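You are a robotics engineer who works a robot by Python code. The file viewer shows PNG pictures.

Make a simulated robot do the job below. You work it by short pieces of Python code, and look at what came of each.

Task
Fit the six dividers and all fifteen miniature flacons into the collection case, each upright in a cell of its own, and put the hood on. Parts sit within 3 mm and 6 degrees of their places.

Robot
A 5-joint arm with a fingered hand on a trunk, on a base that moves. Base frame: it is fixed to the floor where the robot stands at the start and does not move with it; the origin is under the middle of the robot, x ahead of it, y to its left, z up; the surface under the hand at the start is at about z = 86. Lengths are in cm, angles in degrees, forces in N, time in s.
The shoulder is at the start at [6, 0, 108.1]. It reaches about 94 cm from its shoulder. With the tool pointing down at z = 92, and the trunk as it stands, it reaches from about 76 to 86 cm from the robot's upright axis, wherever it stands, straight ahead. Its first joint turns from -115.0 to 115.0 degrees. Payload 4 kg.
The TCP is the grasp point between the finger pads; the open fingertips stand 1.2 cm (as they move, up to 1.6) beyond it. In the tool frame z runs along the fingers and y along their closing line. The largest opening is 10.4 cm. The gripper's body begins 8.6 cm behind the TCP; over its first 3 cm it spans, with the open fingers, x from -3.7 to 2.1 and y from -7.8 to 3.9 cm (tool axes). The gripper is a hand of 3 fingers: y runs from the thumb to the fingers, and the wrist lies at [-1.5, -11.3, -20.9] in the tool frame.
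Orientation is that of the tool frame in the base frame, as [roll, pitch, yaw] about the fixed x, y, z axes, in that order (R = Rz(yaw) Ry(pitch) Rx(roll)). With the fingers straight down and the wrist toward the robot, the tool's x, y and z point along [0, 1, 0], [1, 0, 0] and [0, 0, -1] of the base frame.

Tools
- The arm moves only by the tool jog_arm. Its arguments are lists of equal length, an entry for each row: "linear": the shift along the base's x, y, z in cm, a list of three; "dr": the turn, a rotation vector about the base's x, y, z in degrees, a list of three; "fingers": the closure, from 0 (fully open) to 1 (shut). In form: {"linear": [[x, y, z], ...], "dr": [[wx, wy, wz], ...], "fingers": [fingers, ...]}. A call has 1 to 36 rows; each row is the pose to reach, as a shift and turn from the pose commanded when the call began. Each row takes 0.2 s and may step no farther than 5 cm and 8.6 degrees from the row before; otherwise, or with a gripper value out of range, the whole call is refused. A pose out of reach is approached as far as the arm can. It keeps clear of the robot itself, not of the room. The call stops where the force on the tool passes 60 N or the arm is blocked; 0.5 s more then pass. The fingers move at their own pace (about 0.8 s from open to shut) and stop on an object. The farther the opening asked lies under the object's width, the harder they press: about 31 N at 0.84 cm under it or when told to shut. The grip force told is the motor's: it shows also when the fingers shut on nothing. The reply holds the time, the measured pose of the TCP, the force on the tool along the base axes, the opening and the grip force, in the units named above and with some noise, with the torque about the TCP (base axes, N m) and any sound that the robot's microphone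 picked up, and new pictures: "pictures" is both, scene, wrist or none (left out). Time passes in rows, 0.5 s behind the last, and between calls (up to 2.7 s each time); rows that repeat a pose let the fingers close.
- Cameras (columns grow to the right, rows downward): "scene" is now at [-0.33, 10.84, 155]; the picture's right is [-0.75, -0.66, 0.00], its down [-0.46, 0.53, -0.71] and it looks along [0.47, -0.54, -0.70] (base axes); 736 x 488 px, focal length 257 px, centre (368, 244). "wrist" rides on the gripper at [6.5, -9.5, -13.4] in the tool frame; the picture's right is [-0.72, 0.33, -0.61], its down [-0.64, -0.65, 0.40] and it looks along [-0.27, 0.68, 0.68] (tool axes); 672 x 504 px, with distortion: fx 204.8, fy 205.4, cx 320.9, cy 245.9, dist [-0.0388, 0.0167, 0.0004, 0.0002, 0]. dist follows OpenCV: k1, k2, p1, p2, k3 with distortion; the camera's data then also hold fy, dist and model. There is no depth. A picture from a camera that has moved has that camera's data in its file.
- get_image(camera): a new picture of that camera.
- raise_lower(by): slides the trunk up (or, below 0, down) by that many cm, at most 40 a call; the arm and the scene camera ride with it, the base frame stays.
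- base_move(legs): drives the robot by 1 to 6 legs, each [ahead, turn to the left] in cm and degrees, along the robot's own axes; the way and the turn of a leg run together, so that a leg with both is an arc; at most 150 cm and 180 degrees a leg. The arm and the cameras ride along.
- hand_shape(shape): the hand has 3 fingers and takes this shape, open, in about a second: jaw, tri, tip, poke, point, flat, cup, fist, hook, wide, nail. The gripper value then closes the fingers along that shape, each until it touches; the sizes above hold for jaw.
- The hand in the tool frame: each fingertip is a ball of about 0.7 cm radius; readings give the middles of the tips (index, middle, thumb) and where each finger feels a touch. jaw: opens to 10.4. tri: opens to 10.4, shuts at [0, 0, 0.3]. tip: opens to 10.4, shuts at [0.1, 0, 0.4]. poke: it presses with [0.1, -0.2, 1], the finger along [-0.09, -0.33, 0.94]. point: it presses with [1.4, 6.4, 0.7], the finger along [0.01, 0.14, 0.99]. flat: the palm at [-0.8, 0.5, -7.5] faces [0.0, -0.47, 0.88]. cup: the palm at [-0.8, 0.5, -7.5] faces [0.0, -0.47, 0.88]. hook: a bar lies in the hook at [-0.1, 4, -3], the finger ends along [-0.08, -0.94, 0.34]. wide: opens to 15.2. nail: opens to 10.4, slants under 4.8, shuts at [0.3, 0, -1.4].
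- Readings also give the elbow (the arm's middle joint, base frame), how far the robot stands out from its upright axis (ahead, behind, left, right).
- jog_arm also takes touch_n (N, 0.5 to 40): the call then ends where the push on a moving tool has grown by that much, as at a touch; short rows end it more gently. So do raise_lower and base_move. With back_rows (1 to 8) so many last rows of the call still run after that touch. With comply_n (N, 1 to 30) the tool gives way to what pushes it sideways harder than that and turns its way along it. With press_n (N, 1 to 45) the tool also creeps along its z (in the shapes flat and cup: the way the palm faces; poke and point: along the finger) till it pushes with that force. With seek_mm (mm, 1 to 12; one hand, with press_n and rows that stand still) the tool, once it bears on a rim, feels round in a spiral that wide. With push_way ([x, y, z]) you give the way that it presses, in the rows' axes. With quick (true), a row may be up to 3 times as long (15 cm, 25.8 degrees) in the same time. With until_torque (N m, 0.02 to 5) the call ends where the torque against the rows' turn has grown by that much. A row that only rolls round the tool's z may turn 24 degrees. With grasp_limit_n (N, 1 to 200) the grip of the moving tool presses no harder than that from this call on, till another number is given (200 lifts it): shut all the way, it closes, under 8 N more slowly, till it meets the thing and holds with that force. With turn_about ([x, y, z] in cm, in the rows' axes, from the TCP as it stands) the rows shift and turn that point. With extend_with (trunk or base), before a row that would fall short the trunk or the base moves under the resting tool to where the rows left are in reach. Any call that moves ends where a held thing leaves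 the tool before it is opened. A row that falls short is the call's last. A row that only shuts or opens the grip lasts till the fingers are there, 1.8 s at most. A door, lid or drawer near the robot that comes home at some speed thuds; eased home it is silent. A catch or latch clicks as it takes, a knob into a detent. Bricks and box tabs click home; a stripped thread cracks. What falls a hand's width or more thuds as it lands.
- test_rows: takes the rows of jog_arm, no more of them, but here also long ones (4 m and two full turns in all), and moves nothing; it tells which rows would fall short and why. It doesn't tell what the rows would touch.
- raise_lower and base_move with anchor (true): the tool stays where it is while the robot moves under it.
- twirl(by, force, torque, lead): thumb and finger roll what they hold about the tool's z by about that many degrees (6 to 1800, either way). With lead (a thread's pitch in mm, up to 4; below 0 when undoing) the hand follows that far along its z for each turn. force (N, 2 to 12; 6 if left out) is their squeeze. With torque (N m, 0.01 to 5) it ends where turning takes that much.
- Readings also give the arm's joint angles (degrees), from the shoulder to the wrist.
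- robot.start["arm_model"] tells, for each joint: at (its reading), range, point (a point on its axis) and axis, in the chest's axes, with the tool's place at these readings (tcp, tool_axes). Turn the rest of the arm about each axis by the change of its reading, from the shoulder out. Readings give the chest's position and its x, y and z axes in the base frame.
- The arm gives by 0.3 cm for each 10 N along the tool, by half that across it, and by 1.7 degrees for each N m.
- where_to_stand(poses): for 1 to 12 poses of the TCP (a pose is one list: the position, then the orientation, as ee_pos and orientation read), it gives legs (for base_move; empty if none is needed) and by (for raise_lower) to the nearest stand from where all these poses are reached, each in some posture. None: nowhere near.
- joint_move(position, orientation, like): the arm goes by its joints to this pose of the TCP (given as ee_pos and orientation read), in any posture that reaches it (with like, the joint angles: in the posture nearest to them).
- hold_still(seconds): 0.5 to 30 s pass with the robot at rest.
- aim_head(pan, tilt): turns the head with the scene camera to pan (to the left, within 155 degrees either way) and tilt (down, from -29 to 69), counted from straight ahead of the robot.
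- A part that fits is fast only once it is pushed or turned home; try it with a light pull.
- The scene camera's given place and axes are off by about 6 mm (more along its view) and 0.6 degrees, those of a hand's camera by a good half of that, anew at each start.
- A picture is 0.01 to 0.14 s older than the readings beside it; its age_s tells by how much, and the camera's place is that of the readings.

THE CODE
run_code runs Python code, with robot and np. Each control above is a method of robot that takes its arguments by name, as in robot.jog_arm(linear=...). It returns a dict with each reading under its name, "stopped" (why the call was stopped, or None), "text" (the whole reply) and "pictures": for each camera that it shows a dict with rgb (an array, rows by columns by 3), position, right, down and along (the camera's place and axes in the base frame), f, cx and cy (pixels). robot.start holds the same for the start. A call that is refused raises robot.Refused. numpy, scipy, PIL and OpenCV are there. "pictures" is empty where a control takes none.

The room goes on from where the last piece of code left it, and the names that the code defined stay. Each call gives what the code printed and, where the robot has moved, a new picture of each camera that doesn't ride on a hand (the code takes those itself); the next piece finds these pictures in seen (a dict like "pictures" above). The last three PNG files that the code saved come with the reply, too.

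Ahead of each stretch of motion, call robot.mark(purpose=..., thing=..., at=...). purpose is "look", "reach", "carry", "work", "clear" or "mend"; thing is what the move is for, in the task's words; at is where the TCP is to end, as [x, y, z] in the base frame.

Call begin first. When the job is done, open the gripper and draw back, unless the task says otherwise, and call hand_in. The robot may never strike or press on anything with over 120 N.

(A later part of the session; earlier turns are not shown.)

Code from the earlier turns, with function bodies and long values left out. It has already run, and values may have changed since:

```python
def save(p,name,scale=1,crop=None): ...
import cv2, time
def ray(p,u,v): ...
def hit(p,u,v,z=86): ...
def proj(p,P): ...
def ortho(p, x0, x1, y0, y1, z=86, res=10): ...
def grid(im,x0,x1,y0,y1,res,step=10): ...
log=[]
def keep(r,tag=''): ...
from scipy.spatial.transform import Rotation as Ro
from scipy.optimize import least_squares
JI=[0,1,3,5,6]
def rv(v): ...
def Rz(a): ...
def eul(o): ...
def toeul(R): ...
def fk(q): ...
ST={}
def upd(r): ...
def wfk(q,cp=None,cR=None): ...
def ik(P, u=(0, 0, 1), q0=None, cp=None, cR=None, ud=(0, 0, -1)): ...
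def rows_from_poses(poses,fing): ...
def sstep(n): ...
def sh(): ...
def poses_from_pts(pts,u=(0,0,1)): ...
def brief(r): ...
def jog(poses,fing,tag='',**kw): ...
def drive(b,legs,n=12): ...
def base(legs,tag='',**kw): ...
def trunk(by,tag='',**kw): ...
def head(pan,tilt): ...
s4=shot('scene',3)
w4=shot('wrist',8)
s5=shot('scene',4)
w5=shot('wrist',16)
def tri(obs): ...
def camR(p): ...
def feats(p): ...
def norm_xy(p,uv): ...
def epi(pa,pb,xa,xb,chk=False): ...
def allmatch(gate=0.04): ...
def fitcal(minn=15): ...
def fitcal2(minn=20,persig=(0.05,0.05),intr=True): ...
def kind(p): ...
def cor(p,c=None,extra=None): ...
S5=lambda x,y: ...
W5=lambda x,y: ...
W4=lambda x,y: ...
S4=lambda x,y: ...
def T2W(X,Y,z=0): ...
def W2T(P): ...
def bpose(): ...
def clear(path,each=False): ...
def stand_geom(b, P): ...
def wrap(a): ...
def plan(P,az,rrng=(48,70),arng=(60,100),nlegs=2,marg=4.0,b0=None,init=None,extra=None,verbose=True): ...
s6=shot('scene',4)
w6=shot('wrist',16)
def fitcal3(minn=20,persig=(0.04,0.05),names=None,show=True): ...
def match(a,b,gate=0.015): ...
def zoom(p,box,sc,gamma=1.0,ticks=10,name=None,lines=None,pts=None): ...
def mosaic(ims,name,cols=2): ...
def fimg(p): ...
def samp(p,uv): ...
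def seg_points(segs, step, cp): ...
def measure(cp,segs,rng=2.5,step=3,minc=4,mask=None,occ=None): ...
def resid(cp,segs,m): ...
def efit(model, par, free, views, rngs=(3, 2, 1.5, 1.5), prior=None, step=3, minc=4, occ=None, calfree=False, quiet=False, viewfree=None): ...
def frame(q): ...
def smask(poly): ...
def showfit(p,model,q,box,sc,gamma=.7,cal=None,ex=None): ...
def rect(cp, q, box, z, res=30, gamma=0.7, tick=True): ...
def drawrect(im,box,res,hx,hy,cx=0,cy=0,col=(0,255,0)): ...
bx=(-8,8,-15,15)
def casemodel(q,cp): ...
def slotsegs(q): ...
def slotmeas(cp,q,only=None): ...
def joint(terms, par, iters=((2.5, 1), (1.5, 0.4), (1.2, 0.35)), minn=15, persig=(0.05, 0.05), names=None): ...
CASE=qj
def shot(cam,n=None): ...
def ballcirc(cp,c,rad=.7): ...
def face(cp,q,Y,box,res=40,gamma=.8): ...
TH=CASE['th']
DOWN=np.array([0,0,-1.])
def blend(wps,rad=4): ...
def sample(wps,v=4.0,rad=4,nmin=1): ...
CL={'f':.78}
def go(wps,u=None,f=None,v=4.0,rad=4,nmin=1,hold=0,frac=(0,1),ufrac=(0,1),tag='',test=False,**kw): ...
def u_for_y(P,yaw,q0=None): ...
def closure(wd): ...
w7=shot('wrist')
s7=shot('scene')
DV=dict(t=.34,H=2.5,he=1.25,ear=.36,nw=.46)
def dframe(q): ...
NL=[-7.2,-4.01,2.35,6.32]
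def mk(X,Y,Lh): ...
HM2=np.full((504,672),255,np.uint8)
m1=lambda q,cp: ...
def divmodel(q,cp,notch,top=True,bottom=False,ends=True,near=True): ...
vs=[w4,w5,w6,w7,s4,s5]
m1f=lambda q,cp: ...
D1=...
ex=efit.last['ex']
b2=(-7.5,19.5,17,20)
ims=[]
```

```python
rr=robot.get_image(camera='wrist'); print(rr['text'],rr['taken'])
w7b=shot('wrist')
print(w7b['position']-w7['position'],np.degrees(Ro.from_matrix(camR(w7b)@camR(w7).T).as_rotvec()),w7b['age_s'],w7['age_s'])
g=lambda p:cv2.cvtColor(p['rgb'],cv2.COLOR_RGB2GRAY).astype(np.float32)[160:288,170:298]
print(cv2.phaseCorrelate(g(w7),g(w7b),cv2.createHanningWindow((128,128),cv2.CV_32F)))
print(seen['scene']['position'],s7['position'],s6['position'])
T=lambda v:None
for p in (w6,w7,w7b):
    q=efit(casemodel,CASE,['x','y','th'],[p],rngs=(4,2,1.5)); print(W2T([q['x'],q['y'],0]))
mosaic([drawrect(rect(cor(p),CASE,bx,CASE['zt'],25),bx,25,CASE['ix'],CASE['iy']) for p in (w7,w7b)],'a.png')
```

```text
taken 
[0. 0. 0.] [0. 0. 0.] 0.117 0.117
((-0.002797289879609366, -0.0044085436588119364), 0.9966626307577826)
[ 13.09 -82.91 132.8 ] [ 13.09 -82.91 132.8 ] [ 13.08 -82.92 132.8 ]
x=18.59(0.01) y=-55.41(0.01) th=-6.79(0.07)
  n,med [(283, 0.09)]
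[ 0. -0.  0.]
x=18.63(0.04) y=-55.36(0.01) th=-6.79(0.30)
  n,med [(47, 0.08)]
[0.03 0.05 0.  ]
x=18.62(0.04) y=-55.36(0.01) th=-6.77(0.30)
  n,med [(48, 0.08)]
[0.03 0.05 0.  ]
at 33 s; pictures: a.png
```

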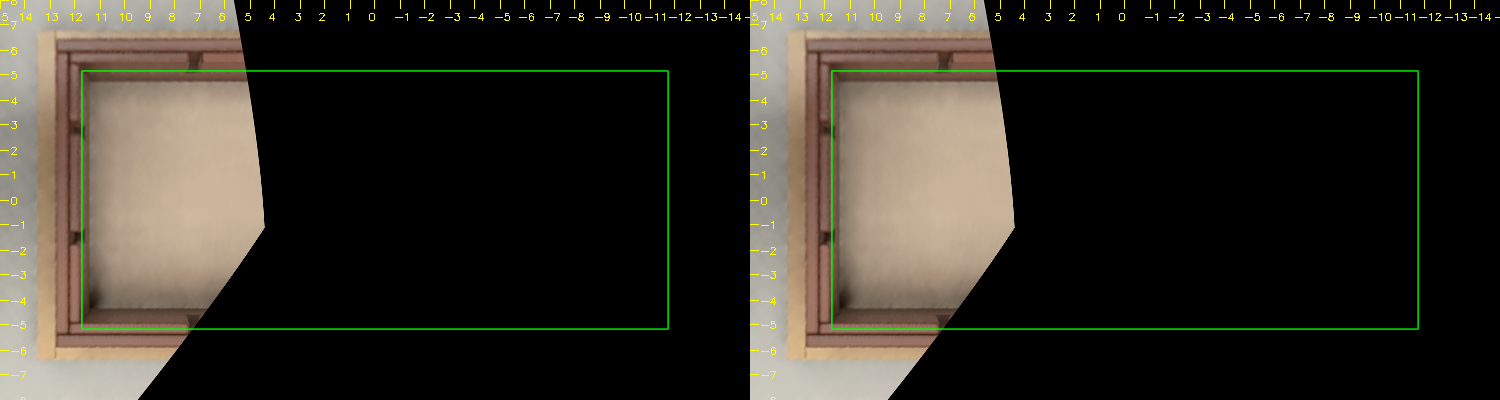

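```python
def still(t=.5,tag=''):
    r=robot.hold_still(seconds=t); upd(r); keep(r,tag); brief(r); return r
r=still()
w7c=shot('wrist')
print(w7c['position']-w7['position'],np.degrees(Ro.from_matrix(camR(w7c)@camR(w7).T).as_rotvec()),w7c['age_s'])
print(cv2.phaseCorrelate(g(w7),g(w7c),cv2.createHanningWindow((128,128),cv2.CV_32F)))
print('cam in tool',ST['R'].T@(w7c['position']-ST['p']), 'fk',wfk(ST['q'])[0]-ST['p'])
for tag,x in log:
    if 'ee_pos' in x:
        q=np.array(x['joint angles'])[JI]; print(tag,wfk(q,np.array(x['chest position']),np.array(x['chest axes']).T)[0]-x['ee_pos'])
```

```text
STOP: None time_s 33.4 | ee_pos [26.61, -37.84, 92.86] | orientation [180.0, -1.3, 172.9] | wrist_force [0.0, 0.3, 0.3] | ft_torque [-0.04, 0.0, -0.01] | width 1.62 | grip_force 0.1 | joint angles [-92.0, 39.3, 0.0, 52.7, 0.0, 50.9, 2.0] | robot x, y, heading [15.39, -108.56, -7.2] | chest position [15.57, -108.33, 87.48]
  >> mean force: [-0.09, -0.04, 0.03]
[ 0.    0.   -0.01] [-0.   -0.01  0.  ] 0.125
((-0.718844890539529, -0.5367672488467718), 1.0736694036750123)
cam in tool [  6.46  -9.41 -13.39] fk [ 0.07 -0.05  0.13]
head1 [ 0.04 -0.08  0.01]
head2 [ 0.04 -0.08 -0.  ]
swing [-0.01  0.04  0.11]
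to front [ 0.06 -0.09 -0.02]
head [ 0.06 -0.07 -0.03]
lower [-0.14  0.16  0.06]
to right side [ 0.05 -0.11  0.1 ]
over d1 [ 0.07 -0.05  0.12]
 [ 0.07 -0.05  0.13]
at 33 s; pictures: scene
```

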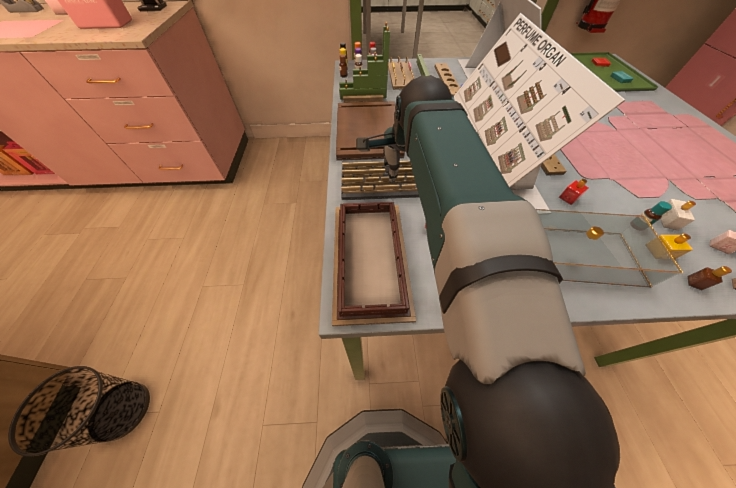

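```python
def fingers(f,n=1,tag='',**kw):
    r=robot.jog_arm(linear=[[0,0,0]]*n,dr=[[0,0,0]]*n,fingers=[float(f)]*n,**kw); upd(r); keep(r,tag); brief(r); CL['f']=f; return r
T=W2T(ST['p']); print(T)
G=T2W(T[0],18.57,88.85)
robot.mark(purpose='reach',thing='first long divider',at=G.tolist())
r=go(G,v=1.5,touch_n=6,tag='down d1')
r=fingers(1.0,2,grasp_limit_n=15,tag='grip d1')
print(r['fingertips'])
w8=shot('wrist')
zoom(w8,(170,190,410,380),5,.8,20,'a.png');
```

```text
[ 5.88 18.39 92.86]
STOP: None time_s 35.4 | ee_pos [26.36, -37.56, 89.25] | orientation [179.8, -1.3, 173.0] | wrist_force [-0.4, 0.1, 3.0] | ft_torque [0.05, -0.06, 0.01] | width 1.62 | grip_force 0.0 | joint angles [-92.2, 39.7, 0.0, 58.1, 0.0, 45.1, 2.2] | robot x, y, heading [15.39, -108.56, -7.2] | chest position [15.56, -108.36, 87.49]
  >> touch: [-, [-1.26, 2.99, 0.22], -]
  >> joints allow a turn about the tool's z of: [0.0, 0.0]
   err [-0.27  0.11  0.4 ] [ 0.2  -0.03  0.13]
STOP: None time_s 36.8 | ee_pos [26.39, -37.68, 88.96] | orientation [-179.9, -1.3, 173.1] | wrist_force [-0.6, 0.3, -0.3] | ft_torque [0.02, -0.02, 0.03] | width 0.25 | grip_force 15.3 | joint angles [-92.3, 39.7, 0.0, 58.1, 0.0, 45.1, 2.2] | robot x, y, heading [15.39, -108.56, -7.2] | chest position [15.57, -108.33, 87.48]
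  >> mean force: [-0.01, 0.4, 1.27]
  >> touch: [[0.67, 0.18, 0.29], [-1.11, 0.17, 0.3], [-0.04, -0.24, 0.19]]
  >> joints allow a turn about the tool's z of: [0.0, 0.0]
[[0.53, 0.62, 0.29], [-1.0, 0.67, 0.45], [0.02, -0.77, 0.18]]
at 37 s; pictures: scene, a.png
```

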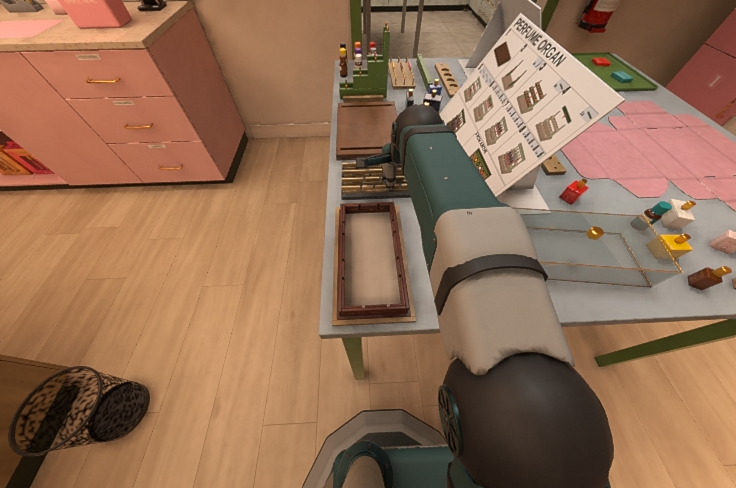

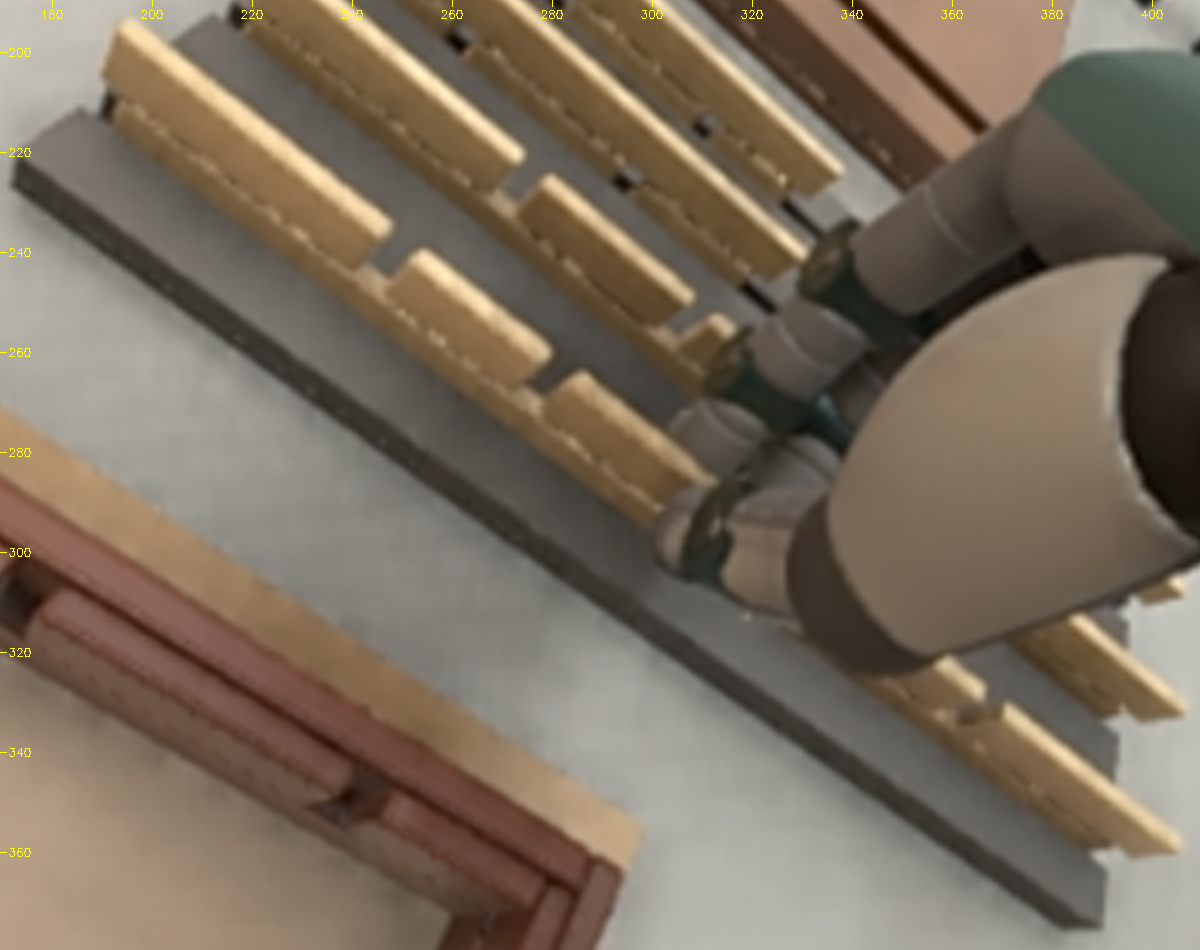

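```python
T=W2T(ST['p'])
robot.mark(purpose='carry',thing='first long divider',at=T2W(-1.78,0,90).tolist())
r=go([T2W(T[0],T[1],97),T2W(2,0,99)],v=3.0,rad=3,hold=2,tag='lift d1')
print(r['fingertips'])
w9=shot('wrist')
zoom(w9,(100,160,430,420),4,.8,20,'a.png');
```

```text
STOP: None time_s 39.8 | ee_pos [20.4, -55.75, 98.84] | orientation [-179.7, -1.5, 177.3] | wrist_force [-0.4, -0.4, 0.0] | ft_torque [0.02, -0.02, -0.02] | width 0.25 | grip_force 14.9 | joint angles [-96.8, 4.5, 0.0, 93.1, 0.0, 45.6, 2.5] | robot x, y, heading [15.39, -108.56, -7.2] | chest position [15.56, -108.34, 87.48]
  >> mean force: [0.04, 0.22, 0.05]
  >> touch: [[0.61, 0.15, 0.27], [-1.02, 0.08, 0.32], [-0.04, -0.35, 0.16]]
  >> joints allow a turn about the tool's z of: [0.0, 0.0]
   err [-0.17 -0.11 -0.16] [-0.19  0.21 -0.22]
[[0.53, 0.62, 0.29], [-1.11, 0.66, 0.46], [0.02, -0.77, 0.18]]
at 40 s; pictures: scene, a.png
```

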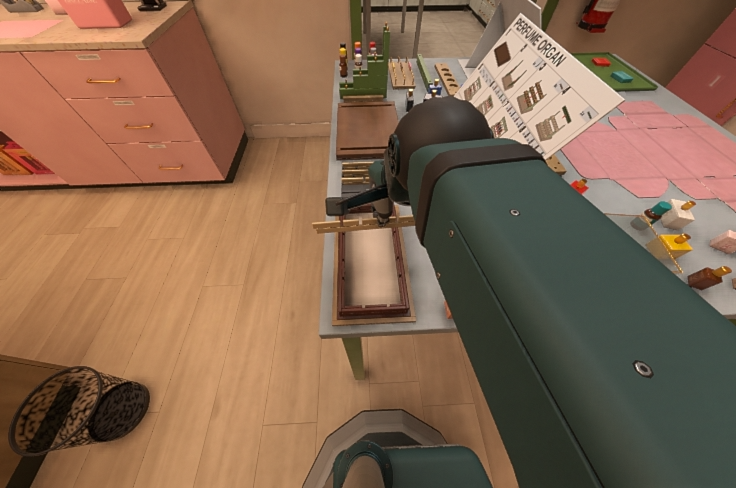

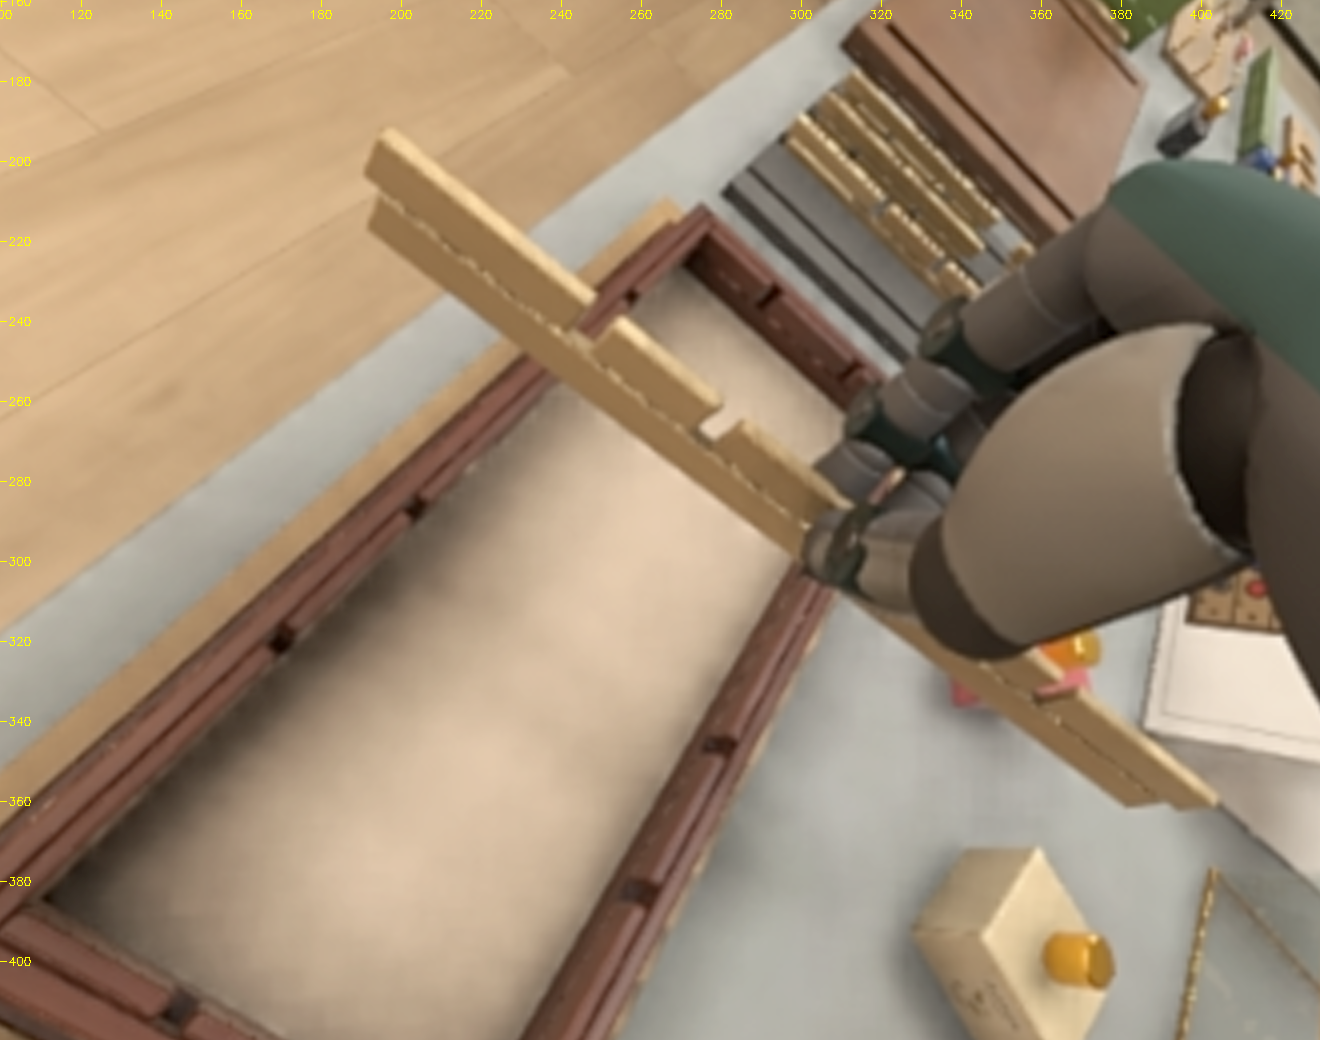

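```python
HM3=np.full((504,672),255,np.uint8)
cv2.fillPoly(HM3,[np.array([(301,275),(310,256),(330,233),(378,197),(420,200),(560,243),(672,218),(672,504),(545,504),(490,400),(420,320),(400,312),(350,327),(335,324),(298,304),(298,290),(309,285)])],0)
for p in (w8,w9): p['mask']=HM3
DV.update(Lh=12.09,nw=.52,t=.34)
def vedges(q,cp):
    o,R=dframe(q); F=lambda a,b,c:o+R@np.array([a,b,c]); L=(cp['position']-o)@R
    t=q.get('t',DV['t']); Lh=q['Lh']; sb=np.sign(L[1]); H=q.get('H',DV['H']); he=H/2; ear=q.get('ear',DV['ear']); S=[]
    for sg in (-1,1):
        b=sb*(t/2-.02)
        S.append((F(sg*(Lh+.02),b,-.2),F(sg*(Lh+.02),b,-he+.15)))
        S.append((F(sg*(Lh-ear+.02),b,-he-.3),F(sg*(Lh-ear+.02),b,-H+.2)))
    return S
mh=lambda notch,top:(lambda q,cp:divmodel(q,cp,notch,top,bottom=True)+vedges(q,cp))
def pose2q(o,R,**kw):
    a=Ro.from_matrix(R).as_euler('ZYX',degrees=True); return dict(x=o[0],y=o[1],z=o[2],yaw=a[0],pit=a[1],lean=a[2],**kw)
def to_tool(p,q):
    o,R=dframe(q); return p['tR'].T@(o-p['tp']),p['tR'].T@R
def from_tool(p,h,**kw): return pose2q(p['tp']+p['tR']@h[0],p['tR']@h[1],**kw)
q8=efit(m1,dict(D1,Lh=12.09),['x','y','z','yaw','pit'],[w8],rngs=(4,2,1.2),step=2)
h8=to_tool(w8,q8); print(W2T([q8['x'],q8['y'],q8['z']]),h8[0],toeul(h8[1]))
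q9=from_tool(w9,h8,Lh=12.09,H=2.5,ear=.36); q9['lean']=-5
q9=efit(m1,q9,['x','y','z','yaw','pit'],[w9],rngs=(4,2,1.2),step=2)
q9=efit(mh(NL,True),q9,['x','y','z','yaw','pit','lean','ear'],[w9],rngs=(3,2,1.2),step=1.5,prior=dict(lean=20))
h9=to_tool(w9,q9); print(h9[0],toeul(h9[1]))
q9b=efit(mh(NL,True),q9,['x','y','z','yaw','pit','lean','ear','H'],[w9],rngs=(1.5,1.2),step=1.5,prior=dict(lean=20))
c9=cor(w9)
mosaic([zoom(c9,(180,185,290,275),7,.8,20,lines=mh(NL,True)(q9,c9)),zoom(c9,(320,290,430,380),7,.8,20,lines=mh(NL,True)(q9,c9))],'a.png')
```

```text
x=26.92(0.02) y=-37.62(0.04) z=89.07(0.06) yaw=-6.34(0.23) pit=0.85(0.32)
  n,med [(167, 0.06)]
[ 6.16 18.65 89.07] [-0.51  0.12 -0.12] [-179.91    0.45  179.44]
x=21.01(0.03) y=-55.83(0.04) z=99.14(0.05) yaw=-2.73(0.26) pit=1.62(0.37)
  n,med [(170, 0.08)]
x=21.02(0.02) y=-55.82(0.03) z=99.12(0.04) yaw=-2.76(0.16) pit=1.59(0.25) lean=-5.11(0.41) ear=0.44(0.04)
  n,med [(300, 0.07)]
[-0.61 -0.04 -0.3 ] [ 175.19   -0.09 -179.94]
x=21.01(0.03) y=-55.82(0.03) z=99.13(0.04) yaw=-2.85(0.18) pit=1.45(0.28) lean=-3.63(1.99) ear=0.41(0.06) H=2.59(0.13)
  n,med [(304, 0.08)]
at 40 s; pictures: a.png
```

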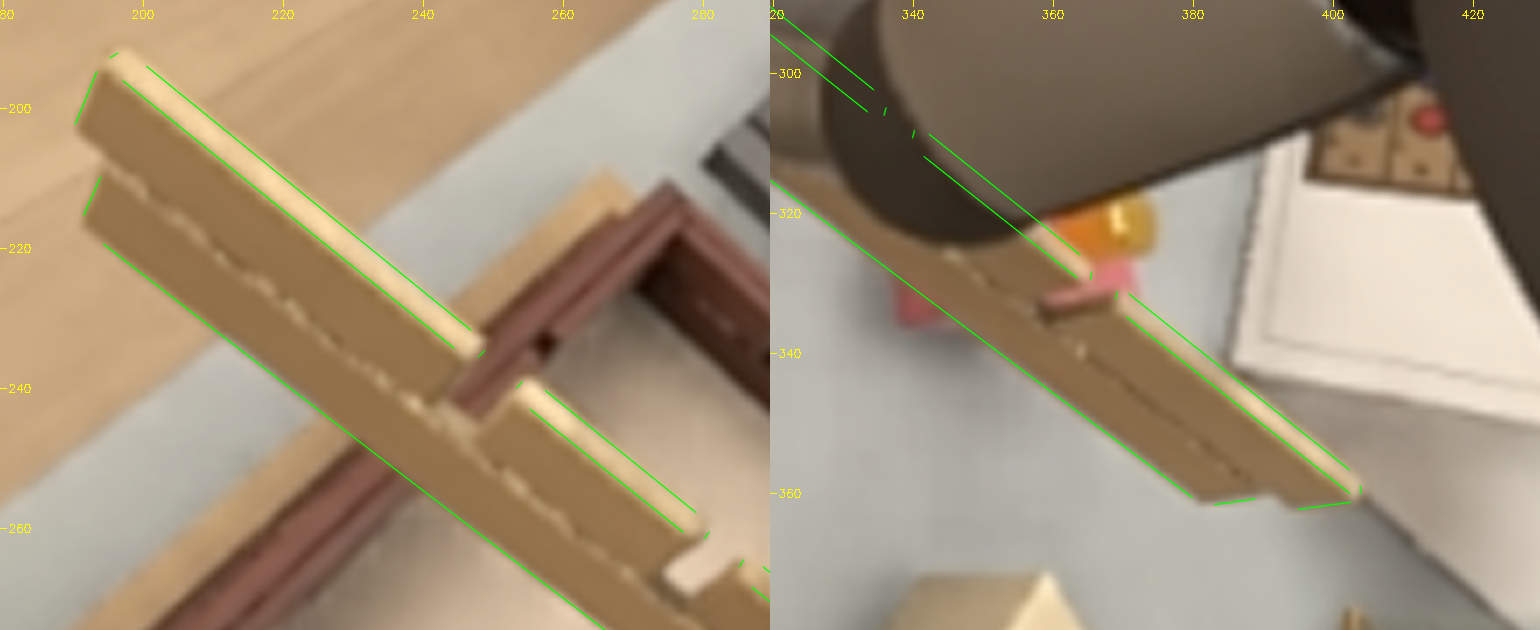

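```python
def cpose(b): return np.array([b[0],b[1],ST['cp'][2]]),Rz(b[2])
def place_pose(h,target,q0=None,cp=None,cR=None):
    # h=(o,R) object in tool frame; object origin to target, object upright
    u=h[1]@DOWN; P=np.array(target,float); q=q0
    for i in range(4):
        q,e=ik(P,u,q,cp,cR); R=wfk(q,cp,cR)[1]; P=np.array(target)-R@h[0]
    Ro_=R@h[1]
    return P,R,q,np.degrees(np.arctan2(Ro_[1,0],Ro_[0,0])),e
q9c=dict(q9,yaw=q9['yaw']-.3,pit=q9['pit']-.55,lean=-4.5); hD=to_tool(w9,q9c)
tg=T2W(CASE['x2'],0,CASE['zt'])
bb=np.r_[T2W(-52,4.5)[:2],TH-90]
P,R,q,yw,e=place_pose(hD,tg,None,*cpose(bb)); azn=stand_geom(bb,P)[0]+wrap(TH-90-yw); print(W2T(P),q,yw,azn,e)
legs=plan(P,azn,(48,54),(85,95),2)
legs2=plan(P,azn+6,(48,54),(93,99),2)
```

```text
[-1.72  0.61 89.29] [-90.65   0.26 115.57  22.97   0.65] -97.05075609474021 -5.882125860549173 1.3098175590017814e-11
legs [[-66.8, -72.2], [-20.3, -11.2]] cost 2.99 end [-31.39 -45.13 -90.85] az,r,arm [-5.88 48.55 84.98] {'legR': 4.0, 'legL': 67.7, 'legRR': 86.9, 'basket': 16.1, 'foot': 28.9, 'cab': 92.5, 'tier': 24.8, 'table': 8.2}
legs [[-40.7, -43.9], [-41.5, -41.5]] cost 2.93 end [-31.54 -50.21 -92.85] az,r,arm [ 0.12 48.81 92.97] {'legR': 4.0, 'legL': 72.4, 'legRR': 84.8, 'basket': 15.5, 'foot': 28.7, 'cab': 97.2, 'tier': 24.5, 'table': 8.2}
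at 40 s; pictures: none, as the robot has not moved
```

```python
r=base(legs,'to front d1'); print(bpose(),stand_geom(bpose(),P))
P,R,q,yw,e=place_pose(hD,tg); print(W2T(P),q,wrap(yw-(TH-90)),e)
w10=shot('wrist'); w10['mask']=HM3
q10=efit(mh(NL,True),from_tool(w10,h9,Lh=12.09,H=2.5,ear=.44),['x','y','z','yaw','pit','lean'],[w10],rngs=(3,2,1.2),step=1.5,prior=dict(lean=20))
h10=to_tool(w10,q10); print(h10[0],toeul(h10[1]))
```

```text
STOP: None time_s 44.9 | ee_pos [20.17, -42.49, 98.98] | orientation [-179.6, -1.5, 94.0] | wrist_force [0.1, -0.6, 0.5] | ft_torque [0.02, -0.01, -0.02] | width 0.29 | grip_force 15.3 | joint angles [-96.8, 4.5, 0.0, 93.2, 0.0, 45.6, 2.5] | robot x, y, heading [-32.5, -43.99, -90.8] | chest position [-32.65, -43.87, 87.43]
  >> touch: [[0.69, 0.18, 0.29], [-1.09, 0.1, 0.27], [-0.03, -0.18, 0.29]]
  >> cut short: leg 1
[-32.65 -43.87 -90.66] (np.float64(-7.166957214068671), np.float64(49.89296573604929), np.float64(83.49771048057931))
[-1.71  0.61 89.29] [-83.46  -0.46 116.27  22.98   0.63] -1.2739009295183905 1.1998384886544335e-06
x=20.10(0.03) y=-43.13(0.02) z=99.26(0.04) yaw=-87.28(0.15) pit=0.00(0.23) lean=-5.62(0.42)
  n,med [(309, 0.07)]
[-0.62 -0.11 -0.29] [ 174.82    1.49 -178.71]
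at 45 s; pictures: scene
```

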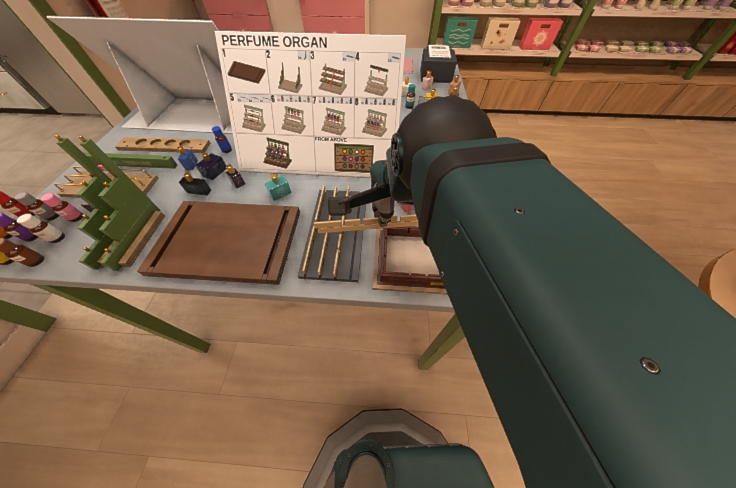

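```python
c10=cor(w10); qq=from_tool(w10,h9,Lh=12.09,H=2.5,ear=.44)
mosaic([zoom(c10,(180,185,290,275),6,.8,20,lines=mh(NL,True)(qq,c10)),zoom(c10,(320,290,430,380),6,.8,20,lines=mh(NL,True)(qq,c10)),zoom(c10,(180,185,290,275),6,.8,20,lines=mh(NL,True)(q10,c10)),zoom(c10,(320,290,430,380),6,.8,20,lines=mh(NL,True)(q10,c10))],'a.png')
print(ST['r']['fingertips'])
```

```text
[[0.66, 0.62, 0.31], [-1.15, 0.56, 0.24], [0.02, -0.77, 0.18]]
at 45 s; pictures: a.png
```

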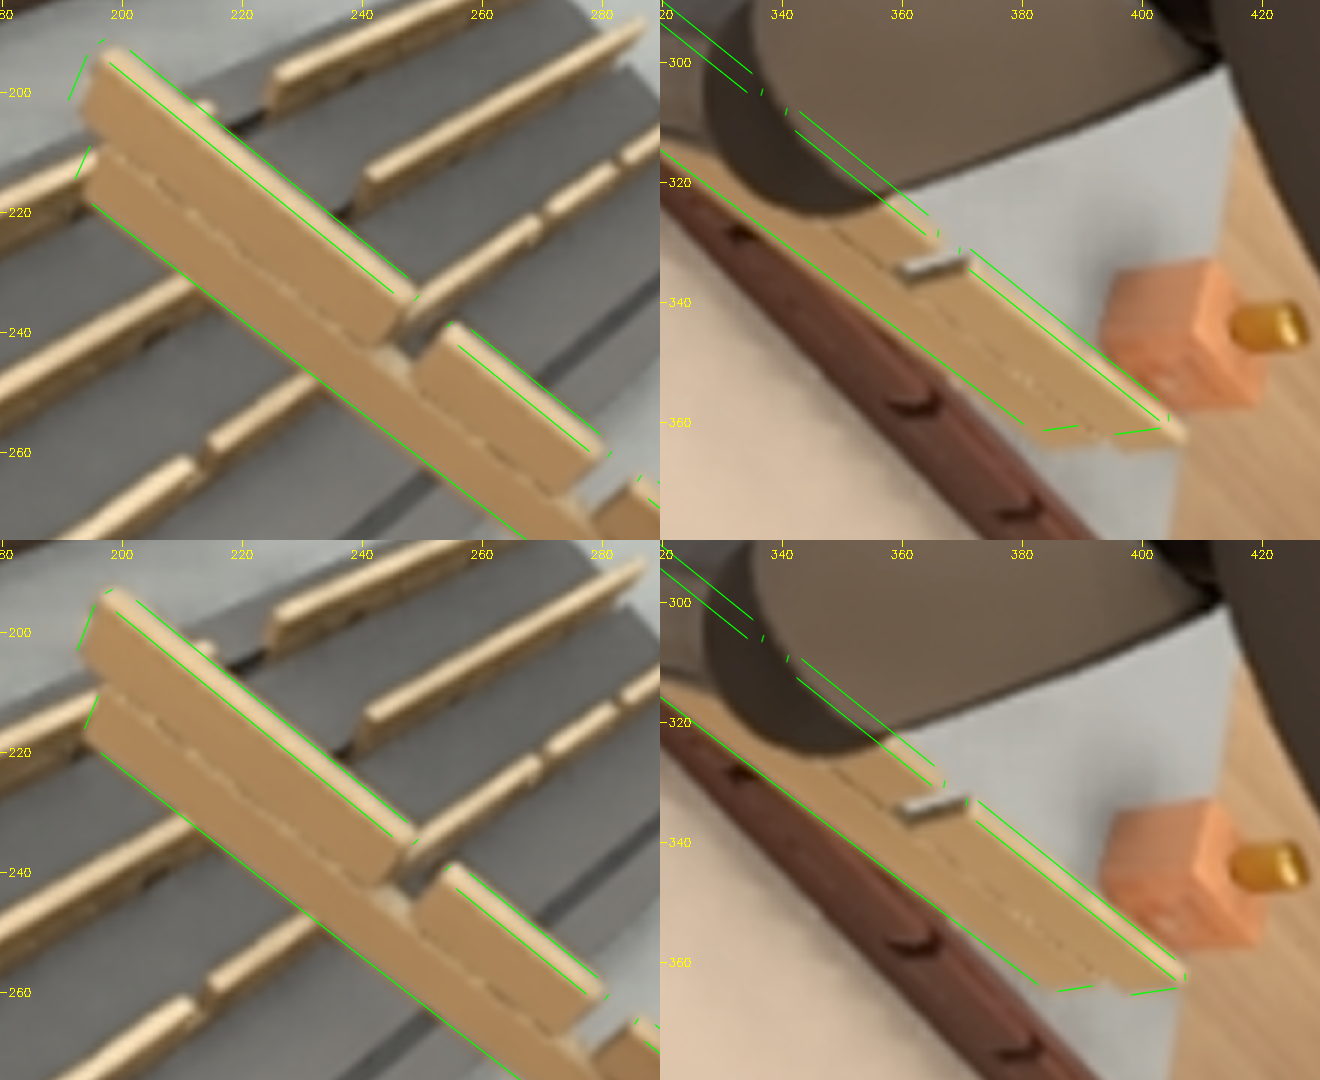

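```python
def debias(q): return dict(q,yaw=q['yaw']-.3,pit=q['pit']-.55)
def place_yaw(h,target,yaw,q0=None,cp=None,cR=None,lean=0):
    # plate's normal set exactly (yaw, no lean); in-plane tilt follows
    n=Rz(yaw)@rv([lean,0,0])@[0,1,0]; P=np.array(target,float); q=q0
    for i in range(4):
        q,e=ik(P,h[1][:,1],q,cp,cR,ud=n); R=wfk(q,cp,cR)[1]; P=np.array(target)-R@h[0]
    o=pose2q(P+R@h[0],R@h[1])
    return P,R,q,o,e
hD=to_tool(w10,debias(q10))
P,R,q,o,e=place_yaw(hD,tg,TH-90); print(W2T(P),q,{k:round(float(v),2) for k,v in o.items()},e)
P,R,q,yw,e=place_pose(hD,tg); print(W2T(P),q,wrap(yw-(TH-90)),e)
```

```text
[-1.66  0.62 89.28] [-83.69  -0.71 116.84  21.7   -2.61] {'x': 16.82, 'y': -55.19, 'z': 89.58, 'yaw': -96.81, 'pit': -3.63, 'lean': -0.0} 0.0009807248023140482
[-1.62  0.62 89.32] [-83.32  -0.84 117.12  21.43   2.78] -4.373495164814528 1.199838484912546e-06
at 45 s; pictures: none, as the robot has not moved
```

```python
def nudge_for(h,target,yaw,q0=None):
    # straight base shift that makes an upright object have this yaw
    b=bpose(); 
    def e(d):
        bb=drive(b,[[d,0]],1)[-1]; return wrap(place_pose(h,target,q0,*cpose(bb))[3]-yaw)
    d=0
    for i in range(3): e0=e(d); d-=e0/((e(d+.5)-e0)/.5)
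    return d
d=nudge_for(hD,tg,TH-90); print(d)
r=base([[d,0]],'nudge')
P,R,q,o,e=place_yaw(hD,tg+[0,0,3.4],TH-90); print(W2T(P),q,{k:round(float(v),2) for k,v in o.items()},e)
r=go([P+[0,0,3],P],R.T@DOWN,v=3,rad=3,hold=2,ufrac=(0,.7),tag='above slots')
w11=shot('wrist'); w11['mask']=HM3; s11=shot('scene')
zoom(w11,(140,160,440,420),4,.8,20,'a.png');
```

```text
3.8150066141231265
STOP: None time_s 46.3 | ee_pos [20.12, -46.26, 98.89] | orientation [-179.6, -1.5, 94.0] | wrist_force [0.9, 0.4, -0.3] | ft_torque [0.0, 0.02, -0.03] | width 0.28 | grip_force 15.5 | joint angles [-96.8, 4.5, 0.0, 93.2, 0.0, 45.6, 2.5] | robot x, y, heading [-32.95, -47.28, -90.6] | chest position [-32.72, -47.62, 87.41]
  >> touch: [[0.66, 0.22, 0.29], [-1.11, 0.09, 0.32], [-0.05, -0.2, 0.2]]
[-1.66  0.64 92.72] [-87.65  -2.91 113.6   27.04   2.71] {'x': 16.82, 'y': -55.19, 'z': 92.98, 'yaw': -96.81, 'pit': -0.06, 'lean': 0.0} 0.0009106722596945384
STOP: None time_s 48.0 | ee_pos [16.96, -54.6, 92.88] | orientation [174.7, -1.9, 84.9] | wrist_force [0.7, 1.0, -1.1] | ft_torque [0.03, 0.01, 0.01] | width 0.23 | grip_force 14.6 | joint angles [-87.6, -3.2, 0.0, 113.7, 0.0, 27.2, 2.8] | robot x, y, heading [-32.95, -47.28, -90.6] | chest position [-32.73, -47.62, 87.41]
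  >> mean force: [0.06, -0.33, -0.31]
  >> touch: [[0.72, 0.17, 0.28], [-1.13, 0.15, 0.38], [0.04, -0.28, 0.16]]
  >> joints allow a turn about the tool's z of: [0.0, 0.0]
   err [-0.05 -0.02  0.16] [ 0.07 -0.08 -0.07]
at 48 s; pictures: scene, a.png
```

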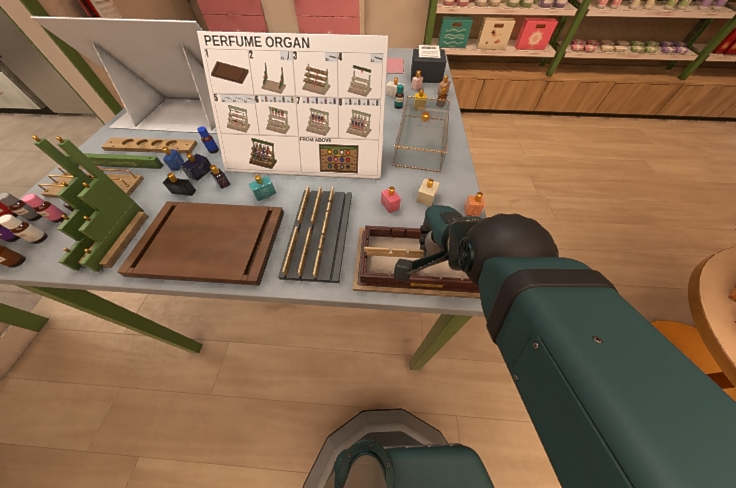

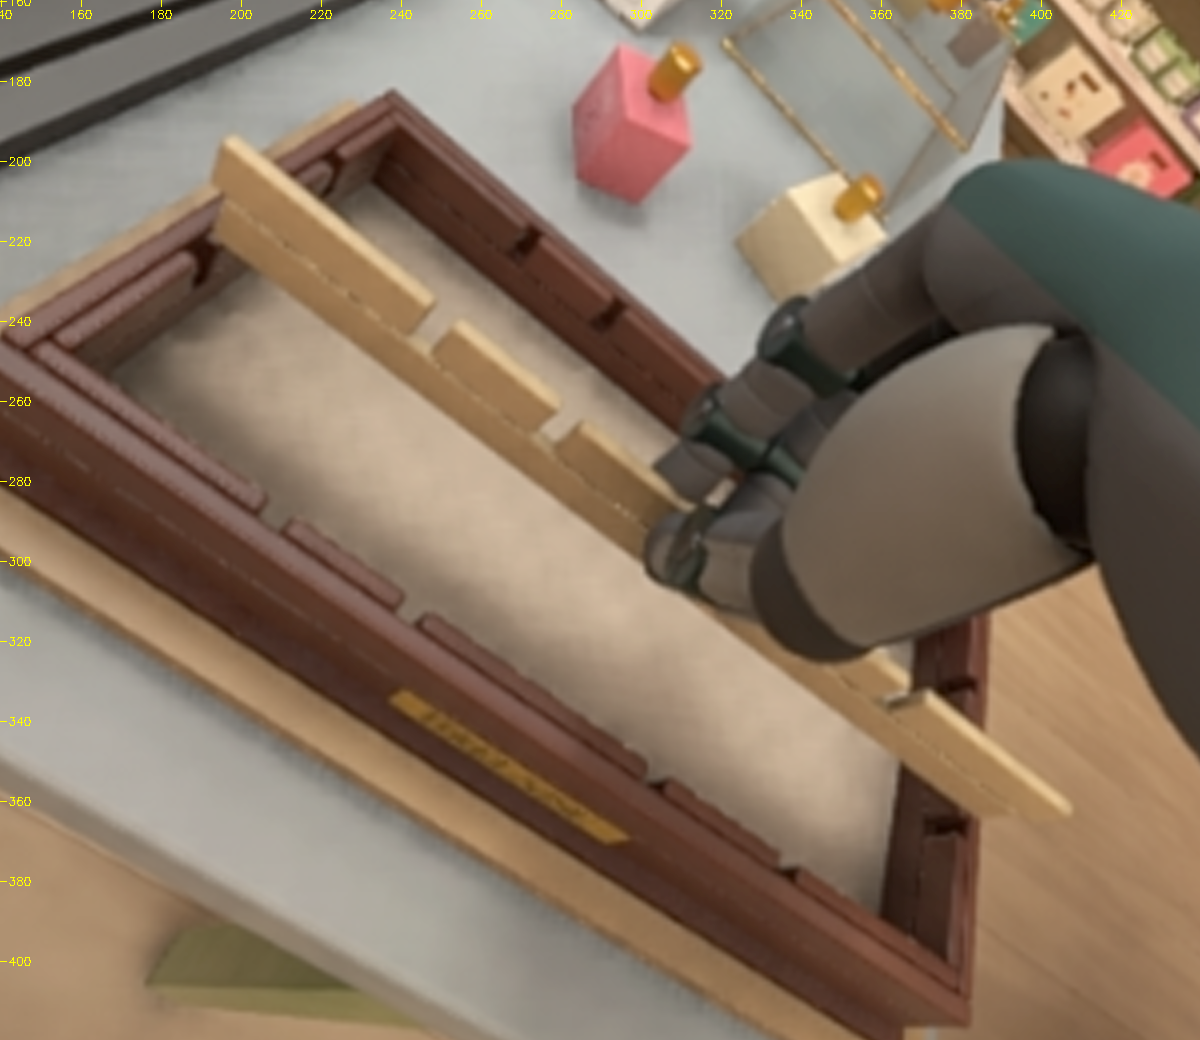

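```python
def measure_ridge(cp,segs,rng=2.0,step=3,minc=2.5,mask=None):
    it=seg_points(segs,step,cp)
    if len(it)==0: return None
    A=np.array([s[0] for s in segs],float);Bb=np.array([s[1] for s in segs],float)
    i=it[:,0].astype(int);t=it[:,1:2]; P=A[i]+t*(Bb[i]-A[i])
    uv=proj(cp,P); d=proj(cp,P+1e-3*(Bb[i]-A[i]))-uv; d/=np.linalg.norm(d,axis=1)[:,None]+1e-12; nn=np.c_[-d[:,1],d[:,0]]
    hn=np.cross([0,0,1],Bb[i]-A[i]); hn/=np.linalg.norm(hn,axis=1)[:,None]; wpx=np.abs(((proj(cp,P+.45*hn)-uv)*nn).sum(1))
    H,Wd=cp['rgb'].shape[:2]
    ok=(uv[:,0]>3)&(uv[:,0]<Wd-4)&(uv[:,1]>3)&(uv[:,1]<H-4)&(wpx>2.6)
    if mask is None: mask=cp['raw'].get('mask',HM2)
    ok&=mask[np.clip(uv[:,1],0,H-1).astype(int),np.clip(uv[:,0],0,Wd-1).astype(int)]>0
    ss=np.arange(-rng-2,rng+2.01,.25)
    pr=np.mean([samp(cp,uv[:,None]+ss[None,:,None]*nn[:,None]+k*d[:,None]) for k in (-1,0,1)],0).mean(2)
    pr=cv2.GaussianBlur(pr.astype(np.float32),(5,1),1.0)
    g=(pr[:,12:]+pr[:,:-12])/2-pr[:,6:-6]; g2=np.minimum(pr[:,12:],pr[:,:-12])-pr[:,6:-6]; s2=ss[6:-6]
    pk=(g[:,1:-1]>=g[:,:-2])&(g[:,1:-1]>g[:,2:])&(g2[:,1:-1]>minc)
    sc=np.where(pk,g[:,1:-1]*np.exp(-.5*(s2[1:-1]/rng)**2),0); k=sc.argmax(1)+1; ar=np.arange(len(k))
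    a,b,c=g[ar,k-1],g[ar,k],g[ar,k+1]; off=s2[k]+.25*.5*(a-c)/np.minimum(a-2*b+c,-1e-6)
    ok&=sc.max(1)>0
    return dict(i=i[ok],t=t[ok],uv=(uv+off[:,None]*nn)[ok],n=nn[ok])
def seams(q,cp=None):
    F=frame(q); sx=q['ix']+q['tl']; sy=q['iy']+q['tl']; z=q['zt']-.03
    return [(F(g*sx,-sy+.3,z),F(g*sx,sy-.3,z)) for g in (1,-1)]+[(F(-sx+.3,g*sy,z),F(sx-.3,g*sy,z)) for g in (1,-1)]
CASE['tl']=.47
def with_mask(p,hulls,grow=4):
    m=p.get('mask',HM2).copy(); cp=cor(p)
    for P in hulls:
        h=cv2.convexHull(np.round(proj(cp,P)).astype(np.int32)); t=np.zeros_like(m); cv2.fillConvexPoly(t,h,255); m[cv2.dilate(t,np.ones((2*grow+1,)*2,np.uint8))>0]=0
    q=dict(p); q['mask']=m; return q
def boxpts(o,R,hx,hy,z0,z1): return np.array([o+R@[a*hx,b*hy,c] for a in (-1,1) for b in (-1,1) for c in (z0,z1)])
EXTRA_TERMS=[]
def localize(p,hulls=(),quiet=False,rngs=(4,2.5,1.5,1.2),floor=True,sig=(.25,.15)):
    pm=with_mask(p,hulls); e=np.zeros(6); R=camR(p)
    terms=[(lambda cp:casemodel(CASE,cp) if floor else [s for s in casemodel(CASE,cp) if s[0][2]>88],lambda cp,S,rg:measure(cp,S,rg,4),.4),
           (lambda cp:seams(CASE),lambda cp,S,rg:measure_ridge(cp,S,rg,4),.5),
           (lambda cp:slotsegs(CASE),lambda cp,S,rg:slotmeas(cp,CASE,[i for i in range(12) if i not in FILLED]),1.)]+EXTRA_TERMS
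    for rg in rngs:
        cp=cor(pm,None,e); SS=[t[0](cp) for t in terms]; ms=[t[1](cp,S,rg) if len(S) else None for t,S in zip(terms,SS)]
        def f(e,split=False):
            c=cor(pm,None,e); G=[resid(c,S,m) if m is not None and len(m['i']) else np.zeros(0) for S,m in zip(SS,ms)]
            if split: return G
            sc=.35*rg
            return np.r_[np.concatenate([t[2]*np.sign(g)*np.sqrt(np.log1p((g/sc)**2))*sc for t,g in zip(terms,G)]),e/np.repeat(sig,3)*.25]
        e=least_squares(f,e,max_nfev=10).x
    p['extra']=e; localize.last=(terms,SS,ms)
    if not quiet: print('loc: shift(case axes)',Rz(-TH)@R@e[:3],'rot',Rz(-TH)@R@e[3:],[(len(g),round(float(np.median(np.abs(g))),2) if len(g) else 0) for g in f(e,True)])
    return e
FILLED=set()
def dhull(q): o,R=dframe(q); return boxpts(o,R,q['Lh'],.17,-2.5,0)
def tool_fix(p):
    # true tool pose implied by the localized camera
    a=cor(p,None,np.zeros(6)); b=cor(p); M=camR(b)@camR(a).T
    return b['position']+M@(p['tp']-a['position']),M@p['tR']
for p in (w5,w6,w7c): localize(p)
localize(w9,[dhull(q9)]); localize(w10,[dhull(q10)])
q11=from_tool(w11,h10,Lh=12.09,H=2.5,ear=.44)
q11=efit(mh(NL,True),q11,['x','y','z','yaw','pit','lean'],[w11],rngs=(3,2,1.2),step=1.5,prior=dict(lean=20))
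h11=to_tool(w11,q11); print(h11[0],toeul(h11[1]))
localize(w11,[dhull(q11)])
c=cor(w11); terms,SS,ms=localize.last
zoom(c,(120,170,410,430),4.5,.7,20,'a.png',lines=sum(SS,[]),pts=np.vstack([m['uv'] for m in ms[2:] if m is not None]));
```

```text
loc: shift(case axes) [-0.02 -0.05  0.04] rot [ 0.02 -0.08  0.1 ] [(162, 0.1), (103, 0.07), (9, 0.22)]
loc: shift(case axes) [-0.   -0.08  0.01] rot [-0.03  0.12 -0.03] [(225, 0.11), (149, 0.07), (12, 0.11)]
loc: shift(case axes) [-0.18  0.   -0.14] rot [-0.05  0.03  0.02] [(48, 0.07), (38, 0.06), (3, 0.19)]
loc: shift(case axes) [-0.14  0.    0.02] rot [ 0.1   0.03 -0.04] [(139, 0.16), (105, 0.07), (7, 0.16)]
loc: shift(case axes) [-0.13  0.15 -0.13] rot [-0.02 -0.14 -0.06] [(123, 0.11), (66, 0.1), (8, 0.3)]
x=16.76(0.03) y=-55.10(0.02) z=93.04(0.04) yaw=-96.77(0.18) pit=-0.31(0.23) lean=0.34(0.40)
  n,med [(309, 0.08)]
[-0.51 -0.14 -0.19] [ 175.09    2.36 -178.54]
loc: shift(case axes) [-0.01  0.01 -0.07] rot [ 0.11 -0.16 -0.07] [(136, 0.14), (94, 0.09), (6, 0.11)]
at 48 s; pictures: a.png
```

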